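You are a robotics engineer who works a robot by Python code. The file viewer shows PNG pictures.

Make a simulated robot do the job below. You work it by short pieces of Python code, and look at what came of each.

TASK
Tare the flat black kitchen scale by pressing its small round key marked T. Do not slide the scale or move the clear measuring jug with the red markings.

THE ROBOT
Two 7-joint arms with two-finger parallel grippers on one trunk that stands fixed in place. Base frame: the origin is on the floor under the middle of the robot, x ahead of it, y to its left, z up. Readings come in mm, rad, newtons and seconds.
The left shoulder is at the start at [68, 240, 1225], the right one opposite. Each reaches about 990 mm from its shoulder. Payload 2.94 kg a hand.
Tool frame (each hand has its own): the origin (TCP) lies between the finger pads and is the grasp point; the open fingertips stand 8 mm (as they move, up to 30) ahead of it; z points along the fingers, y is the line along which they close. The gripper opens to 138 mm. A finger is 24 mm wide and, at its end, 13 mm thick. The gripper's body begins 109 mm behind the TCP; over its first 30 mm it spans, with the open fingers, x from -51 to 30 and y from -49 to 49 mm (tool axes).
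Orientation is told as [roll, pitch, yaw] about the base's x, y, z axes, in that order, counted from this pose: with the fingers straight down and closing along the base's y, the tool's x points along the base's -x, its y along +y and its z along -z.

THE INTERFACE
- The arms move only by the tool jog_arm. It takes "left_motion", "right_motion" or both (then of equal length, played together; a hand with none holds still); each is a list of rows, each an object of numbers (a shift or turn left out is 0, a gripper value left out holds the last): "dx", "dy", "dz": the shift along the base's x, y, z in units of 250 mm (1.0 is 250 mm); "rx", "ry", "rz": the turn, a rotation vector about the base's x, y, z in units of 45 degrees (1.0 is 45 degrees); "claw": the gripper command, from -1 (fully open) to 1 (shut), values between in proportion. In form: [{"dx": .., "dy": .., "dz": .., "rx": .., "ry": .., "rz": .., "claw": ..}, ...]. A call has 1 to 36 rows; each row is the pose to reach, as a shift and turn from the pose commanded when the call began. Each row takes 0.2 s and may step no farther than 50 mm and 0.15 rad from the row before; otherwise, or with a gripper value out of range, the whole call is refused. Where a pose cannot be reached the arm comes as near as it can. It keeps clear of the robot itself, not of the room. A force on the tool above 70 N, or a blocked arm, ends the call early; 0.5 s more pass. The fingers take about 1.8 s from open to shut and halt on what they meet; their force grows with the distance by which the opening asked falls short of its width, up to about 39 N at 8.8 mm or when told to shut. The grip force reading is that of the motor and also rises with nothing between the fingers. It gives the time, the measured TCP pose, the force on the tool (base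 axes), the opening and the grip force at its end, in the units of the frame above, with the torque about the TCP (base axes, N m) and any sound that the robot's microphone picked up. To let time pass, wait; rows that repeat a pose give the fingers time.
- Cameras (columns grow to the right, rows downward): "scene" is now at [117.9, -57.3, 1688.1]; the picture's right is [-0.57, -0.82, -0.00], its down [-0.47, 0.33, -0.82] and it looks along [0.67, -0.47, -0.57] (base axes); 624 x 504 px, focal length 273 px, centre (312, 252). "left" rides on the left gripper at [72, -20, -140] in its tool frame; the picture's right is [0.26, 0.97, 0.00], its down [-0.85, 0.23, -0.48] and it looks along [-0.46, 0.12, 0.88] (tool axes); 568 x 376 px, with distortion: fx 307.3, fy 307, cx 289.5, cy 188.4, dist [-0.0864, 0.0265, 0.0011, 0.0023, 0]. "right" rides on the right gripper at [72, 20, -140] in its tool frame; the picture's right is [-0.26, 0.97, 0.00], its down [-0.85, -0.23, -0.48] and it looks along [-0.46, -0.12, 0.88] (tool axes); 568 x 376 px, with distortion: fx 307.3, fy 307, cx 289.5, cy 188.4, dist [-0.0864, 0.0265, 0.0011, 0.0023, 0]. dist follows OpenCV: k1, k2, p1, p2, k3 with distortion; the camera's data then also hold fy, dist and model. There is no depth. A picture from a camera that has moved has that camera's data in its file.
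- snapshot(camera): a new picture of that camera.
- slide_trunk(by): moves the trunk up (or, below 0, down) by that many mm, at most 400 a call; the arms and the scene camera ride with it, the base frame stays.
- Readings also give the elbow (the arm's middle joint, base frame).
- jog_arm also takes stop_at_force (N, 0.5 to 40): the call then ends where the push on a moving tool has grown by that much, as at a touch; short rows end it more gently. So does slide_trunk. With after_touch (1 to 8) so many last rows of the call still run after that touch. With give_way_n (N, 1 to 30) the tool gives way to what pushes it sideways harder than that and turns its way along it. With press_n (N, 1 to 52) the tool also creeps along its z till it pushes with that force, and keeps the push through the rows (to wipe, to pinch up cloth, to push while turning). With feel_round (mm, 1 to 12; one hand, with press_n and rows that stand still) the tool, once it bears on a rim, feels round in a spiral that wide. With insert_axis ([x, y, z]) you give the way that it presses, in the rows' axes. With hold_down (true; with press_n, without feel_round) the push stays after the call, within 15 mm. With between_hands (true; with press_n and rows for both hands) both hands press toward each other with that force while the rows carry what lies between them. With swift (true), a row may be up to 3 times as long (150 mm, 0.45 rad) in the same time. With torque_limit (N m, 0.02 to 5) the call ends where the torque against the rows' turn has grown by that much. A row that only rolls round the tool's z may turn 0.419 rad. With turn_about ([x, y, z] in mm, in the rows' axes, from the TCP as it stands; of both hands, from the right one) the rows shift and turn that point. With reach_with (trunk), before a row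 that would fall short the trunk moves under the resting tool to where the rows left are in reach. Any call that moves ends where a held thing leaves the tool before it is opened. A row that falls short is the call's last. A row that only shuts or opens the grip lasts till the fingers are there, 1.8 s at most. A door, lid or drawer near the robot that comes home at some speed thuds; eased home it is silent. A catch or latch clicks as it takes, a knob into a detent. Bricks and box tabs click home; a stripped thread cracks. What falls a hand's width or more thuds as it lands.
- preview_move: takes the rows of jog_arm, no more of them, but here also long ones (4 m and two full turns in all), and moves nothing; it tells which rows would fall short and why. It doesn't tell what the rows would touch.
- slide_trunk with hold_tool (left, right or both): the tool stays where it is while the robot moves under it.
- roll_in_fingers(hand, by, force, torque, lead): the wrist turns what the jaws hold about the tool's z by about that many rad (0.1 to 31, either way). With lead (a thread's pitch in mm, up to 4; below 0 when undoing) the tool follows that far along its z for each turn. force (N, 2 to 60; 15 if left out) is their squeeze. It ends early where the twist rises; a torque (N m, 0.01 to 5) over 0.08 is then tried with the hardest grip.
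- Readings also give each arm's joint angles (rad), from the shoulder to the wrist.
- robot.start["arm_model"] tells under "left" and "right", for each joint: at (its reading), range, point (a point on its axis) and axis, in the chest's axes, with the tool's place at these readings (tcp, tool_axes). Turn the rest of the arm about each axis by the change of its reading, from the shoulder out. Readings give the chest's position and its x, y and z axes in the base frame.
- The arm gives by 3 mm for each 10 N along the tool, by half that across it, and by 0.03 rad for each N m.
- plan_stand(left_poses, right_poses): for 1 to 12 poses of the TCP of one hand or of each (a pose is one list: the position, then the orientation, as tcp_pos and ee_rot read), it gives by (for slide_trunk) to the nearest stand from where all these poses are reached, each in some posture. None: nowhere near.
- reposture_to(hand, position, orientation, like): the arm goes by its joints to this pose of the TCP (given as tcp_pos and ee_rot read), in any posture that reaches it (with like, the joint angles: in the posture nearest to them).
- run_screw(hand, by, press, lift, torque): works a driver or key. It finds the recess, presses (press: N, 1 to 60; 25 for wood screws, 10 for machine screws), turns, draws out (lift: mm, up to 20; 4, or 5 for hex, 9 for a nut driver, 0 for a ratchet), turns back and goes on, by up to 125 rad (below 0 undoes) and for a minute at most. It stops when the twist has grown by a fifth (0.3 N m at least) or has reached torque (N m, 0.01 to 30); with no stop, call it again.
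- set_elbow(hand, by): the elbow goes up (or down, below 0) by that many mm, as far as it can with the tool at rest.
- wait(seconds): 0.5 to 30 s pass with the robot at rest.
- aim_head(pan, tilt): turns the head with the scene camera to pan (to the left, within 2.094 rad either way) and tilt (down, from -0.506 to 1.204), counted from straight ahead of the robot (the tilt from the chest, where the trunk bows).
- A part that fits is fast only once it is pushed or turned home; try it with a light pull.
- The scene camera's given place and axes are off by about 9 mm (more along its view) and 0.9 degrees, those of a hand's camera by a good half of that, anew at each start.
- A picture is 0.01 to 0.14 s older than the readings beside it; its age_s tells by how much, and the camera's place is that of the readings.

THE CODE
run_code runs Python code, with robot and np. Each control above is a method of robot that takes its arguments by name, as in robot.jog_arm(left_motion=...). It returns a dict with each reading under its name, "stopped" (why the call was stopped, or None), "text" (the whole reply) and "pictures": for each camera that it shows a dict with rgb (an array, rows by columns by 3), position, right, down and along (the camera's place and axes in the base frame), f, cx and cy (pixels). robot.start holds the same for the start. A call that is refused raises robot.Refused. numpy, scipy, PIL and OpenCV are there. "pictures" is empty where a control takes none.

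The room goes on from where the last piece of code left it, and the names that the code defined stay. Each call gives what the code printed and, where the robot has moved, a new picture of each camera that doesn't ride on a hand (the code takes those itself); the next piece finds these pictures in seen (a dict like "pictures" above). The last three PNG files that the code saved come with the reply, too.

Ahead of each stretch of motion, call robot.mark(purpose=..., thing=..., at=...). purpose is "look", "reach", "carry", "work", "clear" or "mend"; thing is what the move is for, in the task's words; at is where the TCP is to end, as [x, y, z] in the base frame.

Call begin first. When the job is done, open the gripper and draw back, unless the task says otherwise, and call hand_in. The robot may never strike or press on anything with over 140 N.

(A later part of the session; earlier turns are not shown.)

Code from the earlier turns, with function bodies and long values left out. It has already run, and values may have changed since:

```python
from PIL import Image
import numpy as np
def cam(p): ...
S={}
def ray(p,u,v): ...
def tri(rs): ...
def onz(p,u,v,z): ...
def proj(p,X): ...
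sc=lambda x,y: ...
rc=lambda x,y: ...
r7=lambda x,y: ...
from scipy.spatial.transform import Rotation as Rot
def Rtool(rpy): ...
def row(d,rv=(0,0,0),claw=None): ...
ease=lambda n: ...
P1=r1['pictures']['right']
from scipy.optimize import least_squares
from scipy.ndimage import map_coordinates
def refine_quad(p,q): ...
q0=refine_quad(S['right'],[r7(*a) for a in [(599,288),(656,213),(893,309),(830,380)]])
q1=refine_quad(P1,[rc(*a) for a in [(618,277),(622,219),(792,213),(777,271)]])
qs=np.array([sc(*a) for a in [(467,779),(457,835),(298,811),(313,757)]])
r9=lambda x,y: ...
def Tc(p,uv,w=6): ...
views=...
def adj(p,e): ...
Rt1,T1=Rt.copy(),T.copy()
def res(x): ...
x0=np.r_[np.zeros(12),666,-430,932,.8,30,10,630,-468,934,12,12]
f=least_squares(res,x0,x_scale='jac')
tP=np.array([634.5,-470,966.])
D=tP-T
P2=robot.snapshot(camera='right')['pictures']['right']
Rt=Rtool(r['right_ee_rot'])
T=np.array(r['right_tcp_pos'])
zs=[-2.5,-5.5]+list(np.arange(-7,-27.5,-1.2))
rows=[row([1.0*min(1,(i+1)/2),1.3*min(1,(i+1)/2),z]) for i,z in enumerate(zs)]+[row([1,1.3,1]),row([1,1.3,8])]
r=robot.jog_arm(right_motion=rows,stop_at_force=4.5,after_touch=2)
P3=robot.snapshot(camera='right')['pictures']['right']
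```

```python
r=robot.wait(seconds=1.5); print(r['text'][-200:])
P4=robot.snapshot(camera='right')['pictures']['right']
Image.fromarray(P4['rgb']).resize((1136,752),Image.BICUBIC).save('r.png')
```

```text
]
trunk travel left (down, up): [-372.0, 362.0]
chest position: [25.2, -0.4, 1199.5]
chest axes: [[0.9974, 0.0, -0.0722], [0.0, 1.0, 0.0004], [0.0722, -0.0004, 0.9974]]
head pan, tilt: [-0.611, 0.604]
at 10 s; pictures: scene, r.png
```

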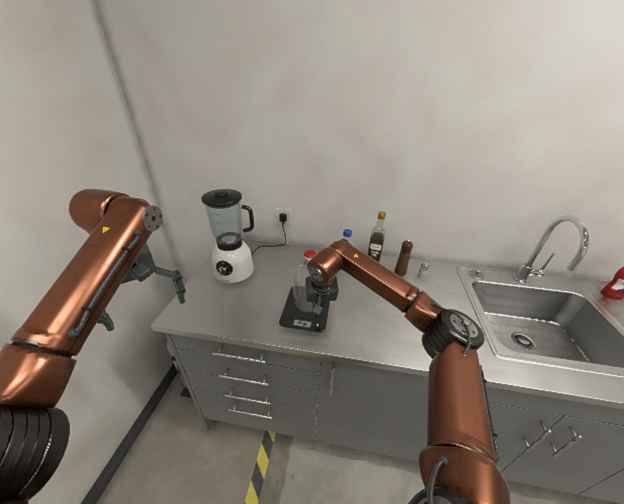

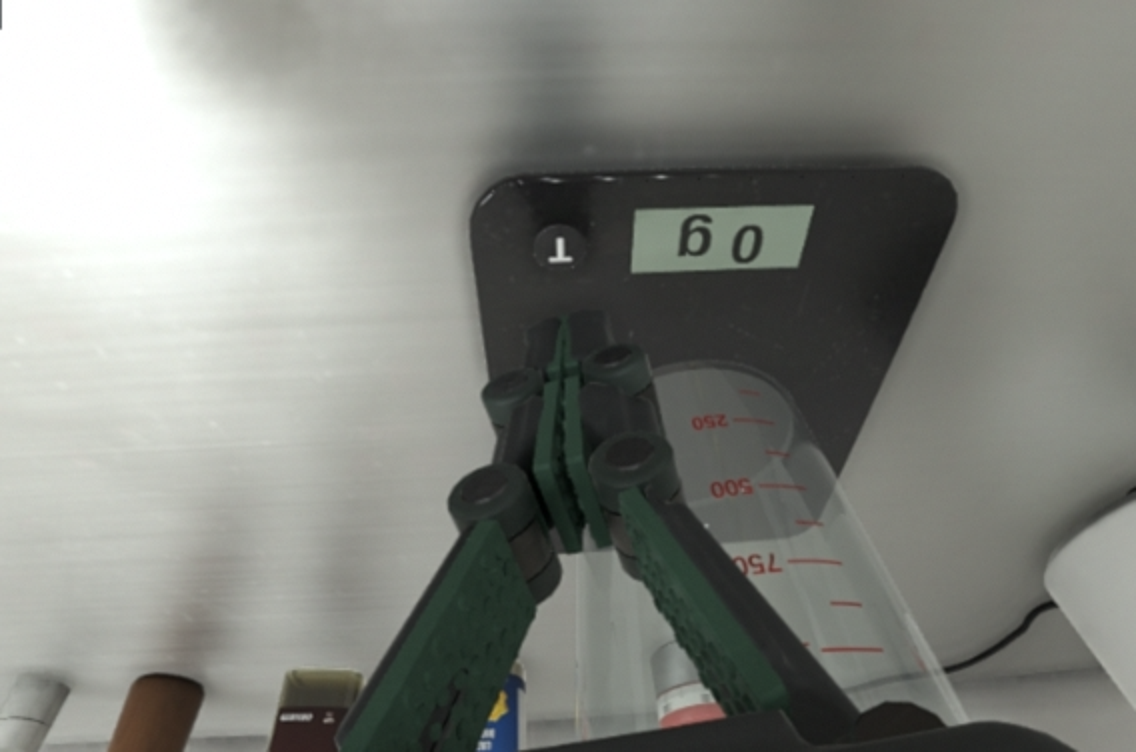

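```python
T=np.array(r['right_tcp_pos']); tP=np.array([510,-440,1100.]); D=tP-T
robot.mark(purpose='clear',thing='flat black kitchen scale',at=tP.tolist())
r=robot.jog_arm(right_motion=[row(D*s,claw=(1 if i<2 else -1)) for i,s in enumerate(ease(10))]); print(r['text'])
P5=robot.snapshot(camera='right')['pictures']['right']; S2=robot.snapshot(camera='scene')['pictures']['scene']
Image.fromarray(P5['rgb']).resize((1136,752),Image.BICUBIC).save('r.png')
Image.fromarray(np.hstack([p['rgb'][240:340,270:345] for p in (S['scene'],S2)])).resize((1200,800),Image.BICUBIC).save('s.png')
```

```text
t: 12.1
left_tcp_pos: [707.1, -13.5, 1200.6]
left_ee_rot: [0.001, 0.001, 0.001]
left_ft_force: [0.2, -0.5, -0.9]
left_torque: [-0.01, -0.02, 0.05]
left_width: 138.1
left_grip_force: 0.0
left_joint angles: [1.888, 0.241, -0.813, 0.682, 1.361, -2.011, 0.838]
left_elbow: [423.2, 156.4, 1315.7]
right_tcp_pos: [508.5, -439.0, 1100.8]
right_ee_rot: [-0.002, -0.265, -0.521]
right_ft_force: [-0.3, 0.2, 0.3]
right_torque: [0.0, -0.01, -0.03]
right_width: 137.5
right_grip_force: 0.0
right_joint angles: [0.897, 1.576, -0.428, 1.817, -1.623, 1.751, -2.149]
right_elbow: [178.1, -602.0, 1251.7]
right joints allow a turn about the tool's z of: [5.061, -0.873]
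trunk travel left (down, up): [-372.0, 362.0]
chest position: [25.2, -0.4, 1199.5]
chest axes: [[0.9974, 0.0, -0.0722], [0.0, 1.0, 0.0004], [0.0722, -0.0004, 0.9974]]
head pan, tilt: [-0.611, 0.604]
at 12 s; pictures: scene, r.png, s.png
```

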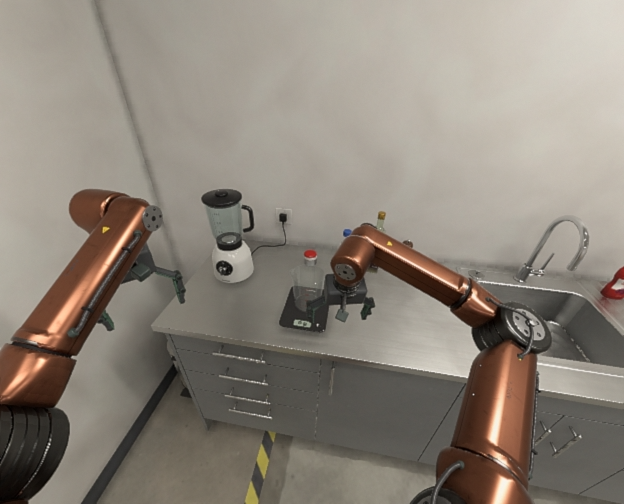

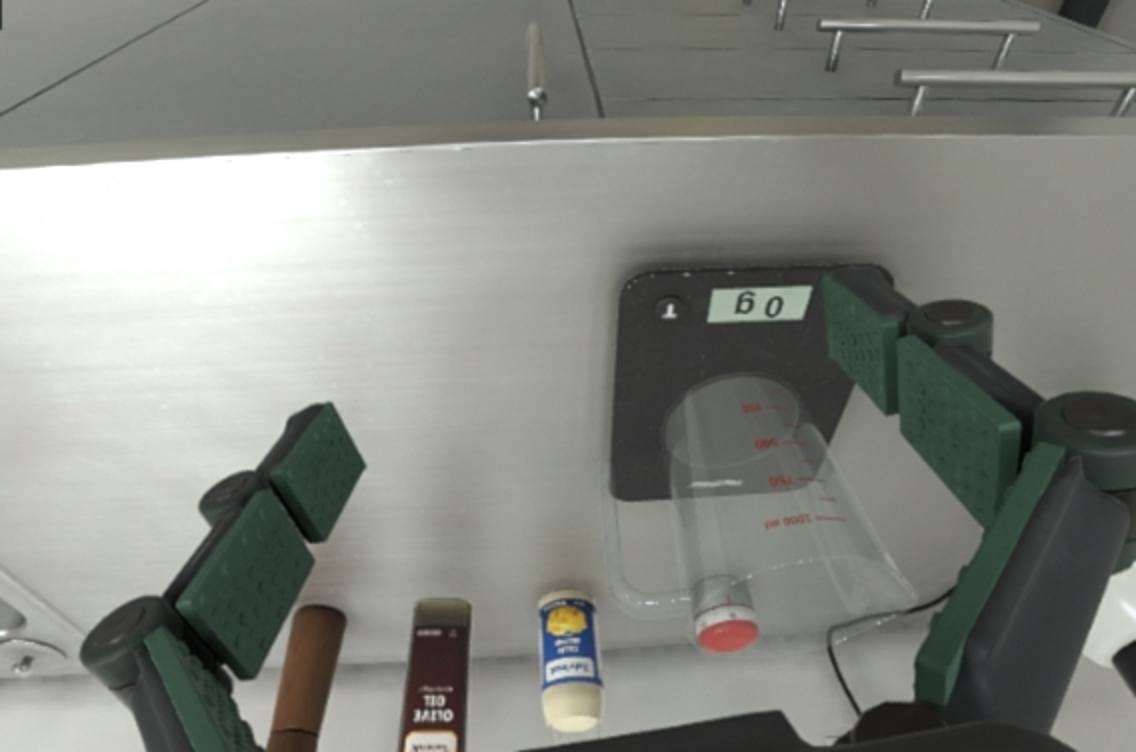

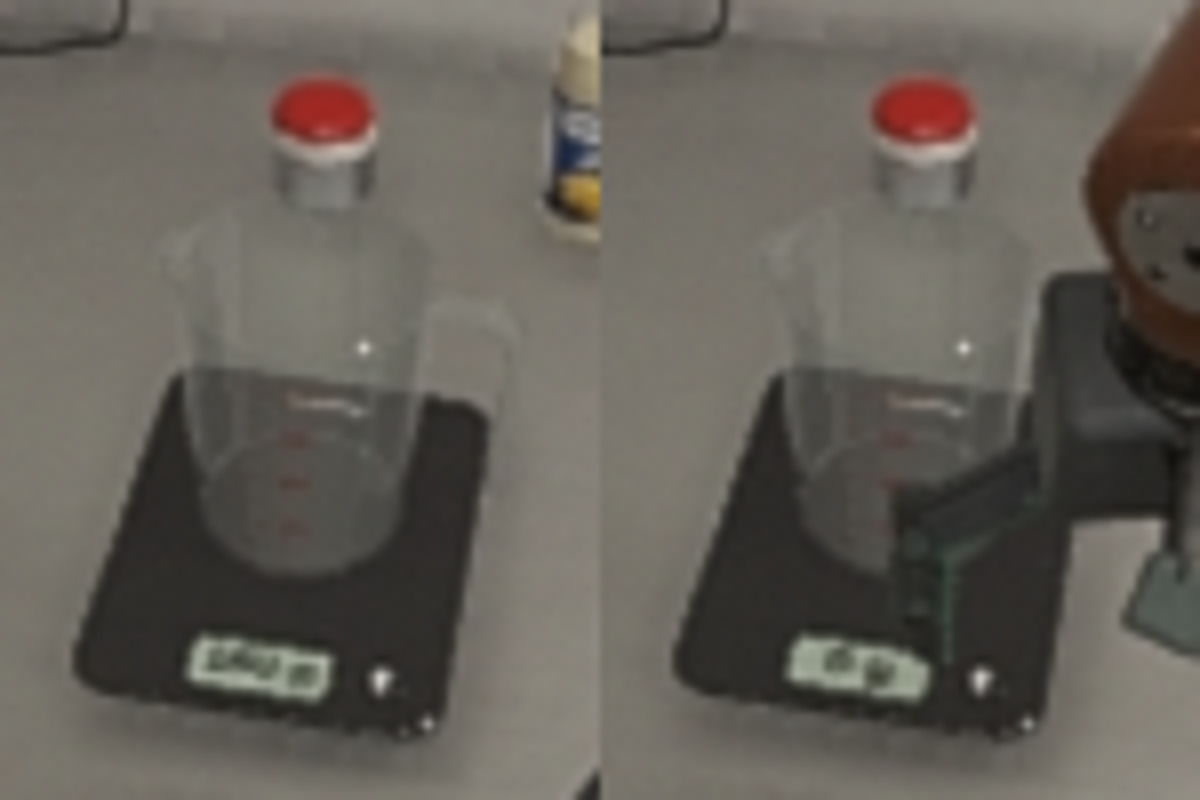

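Request:
hand_in()

```text
Handed in.
```

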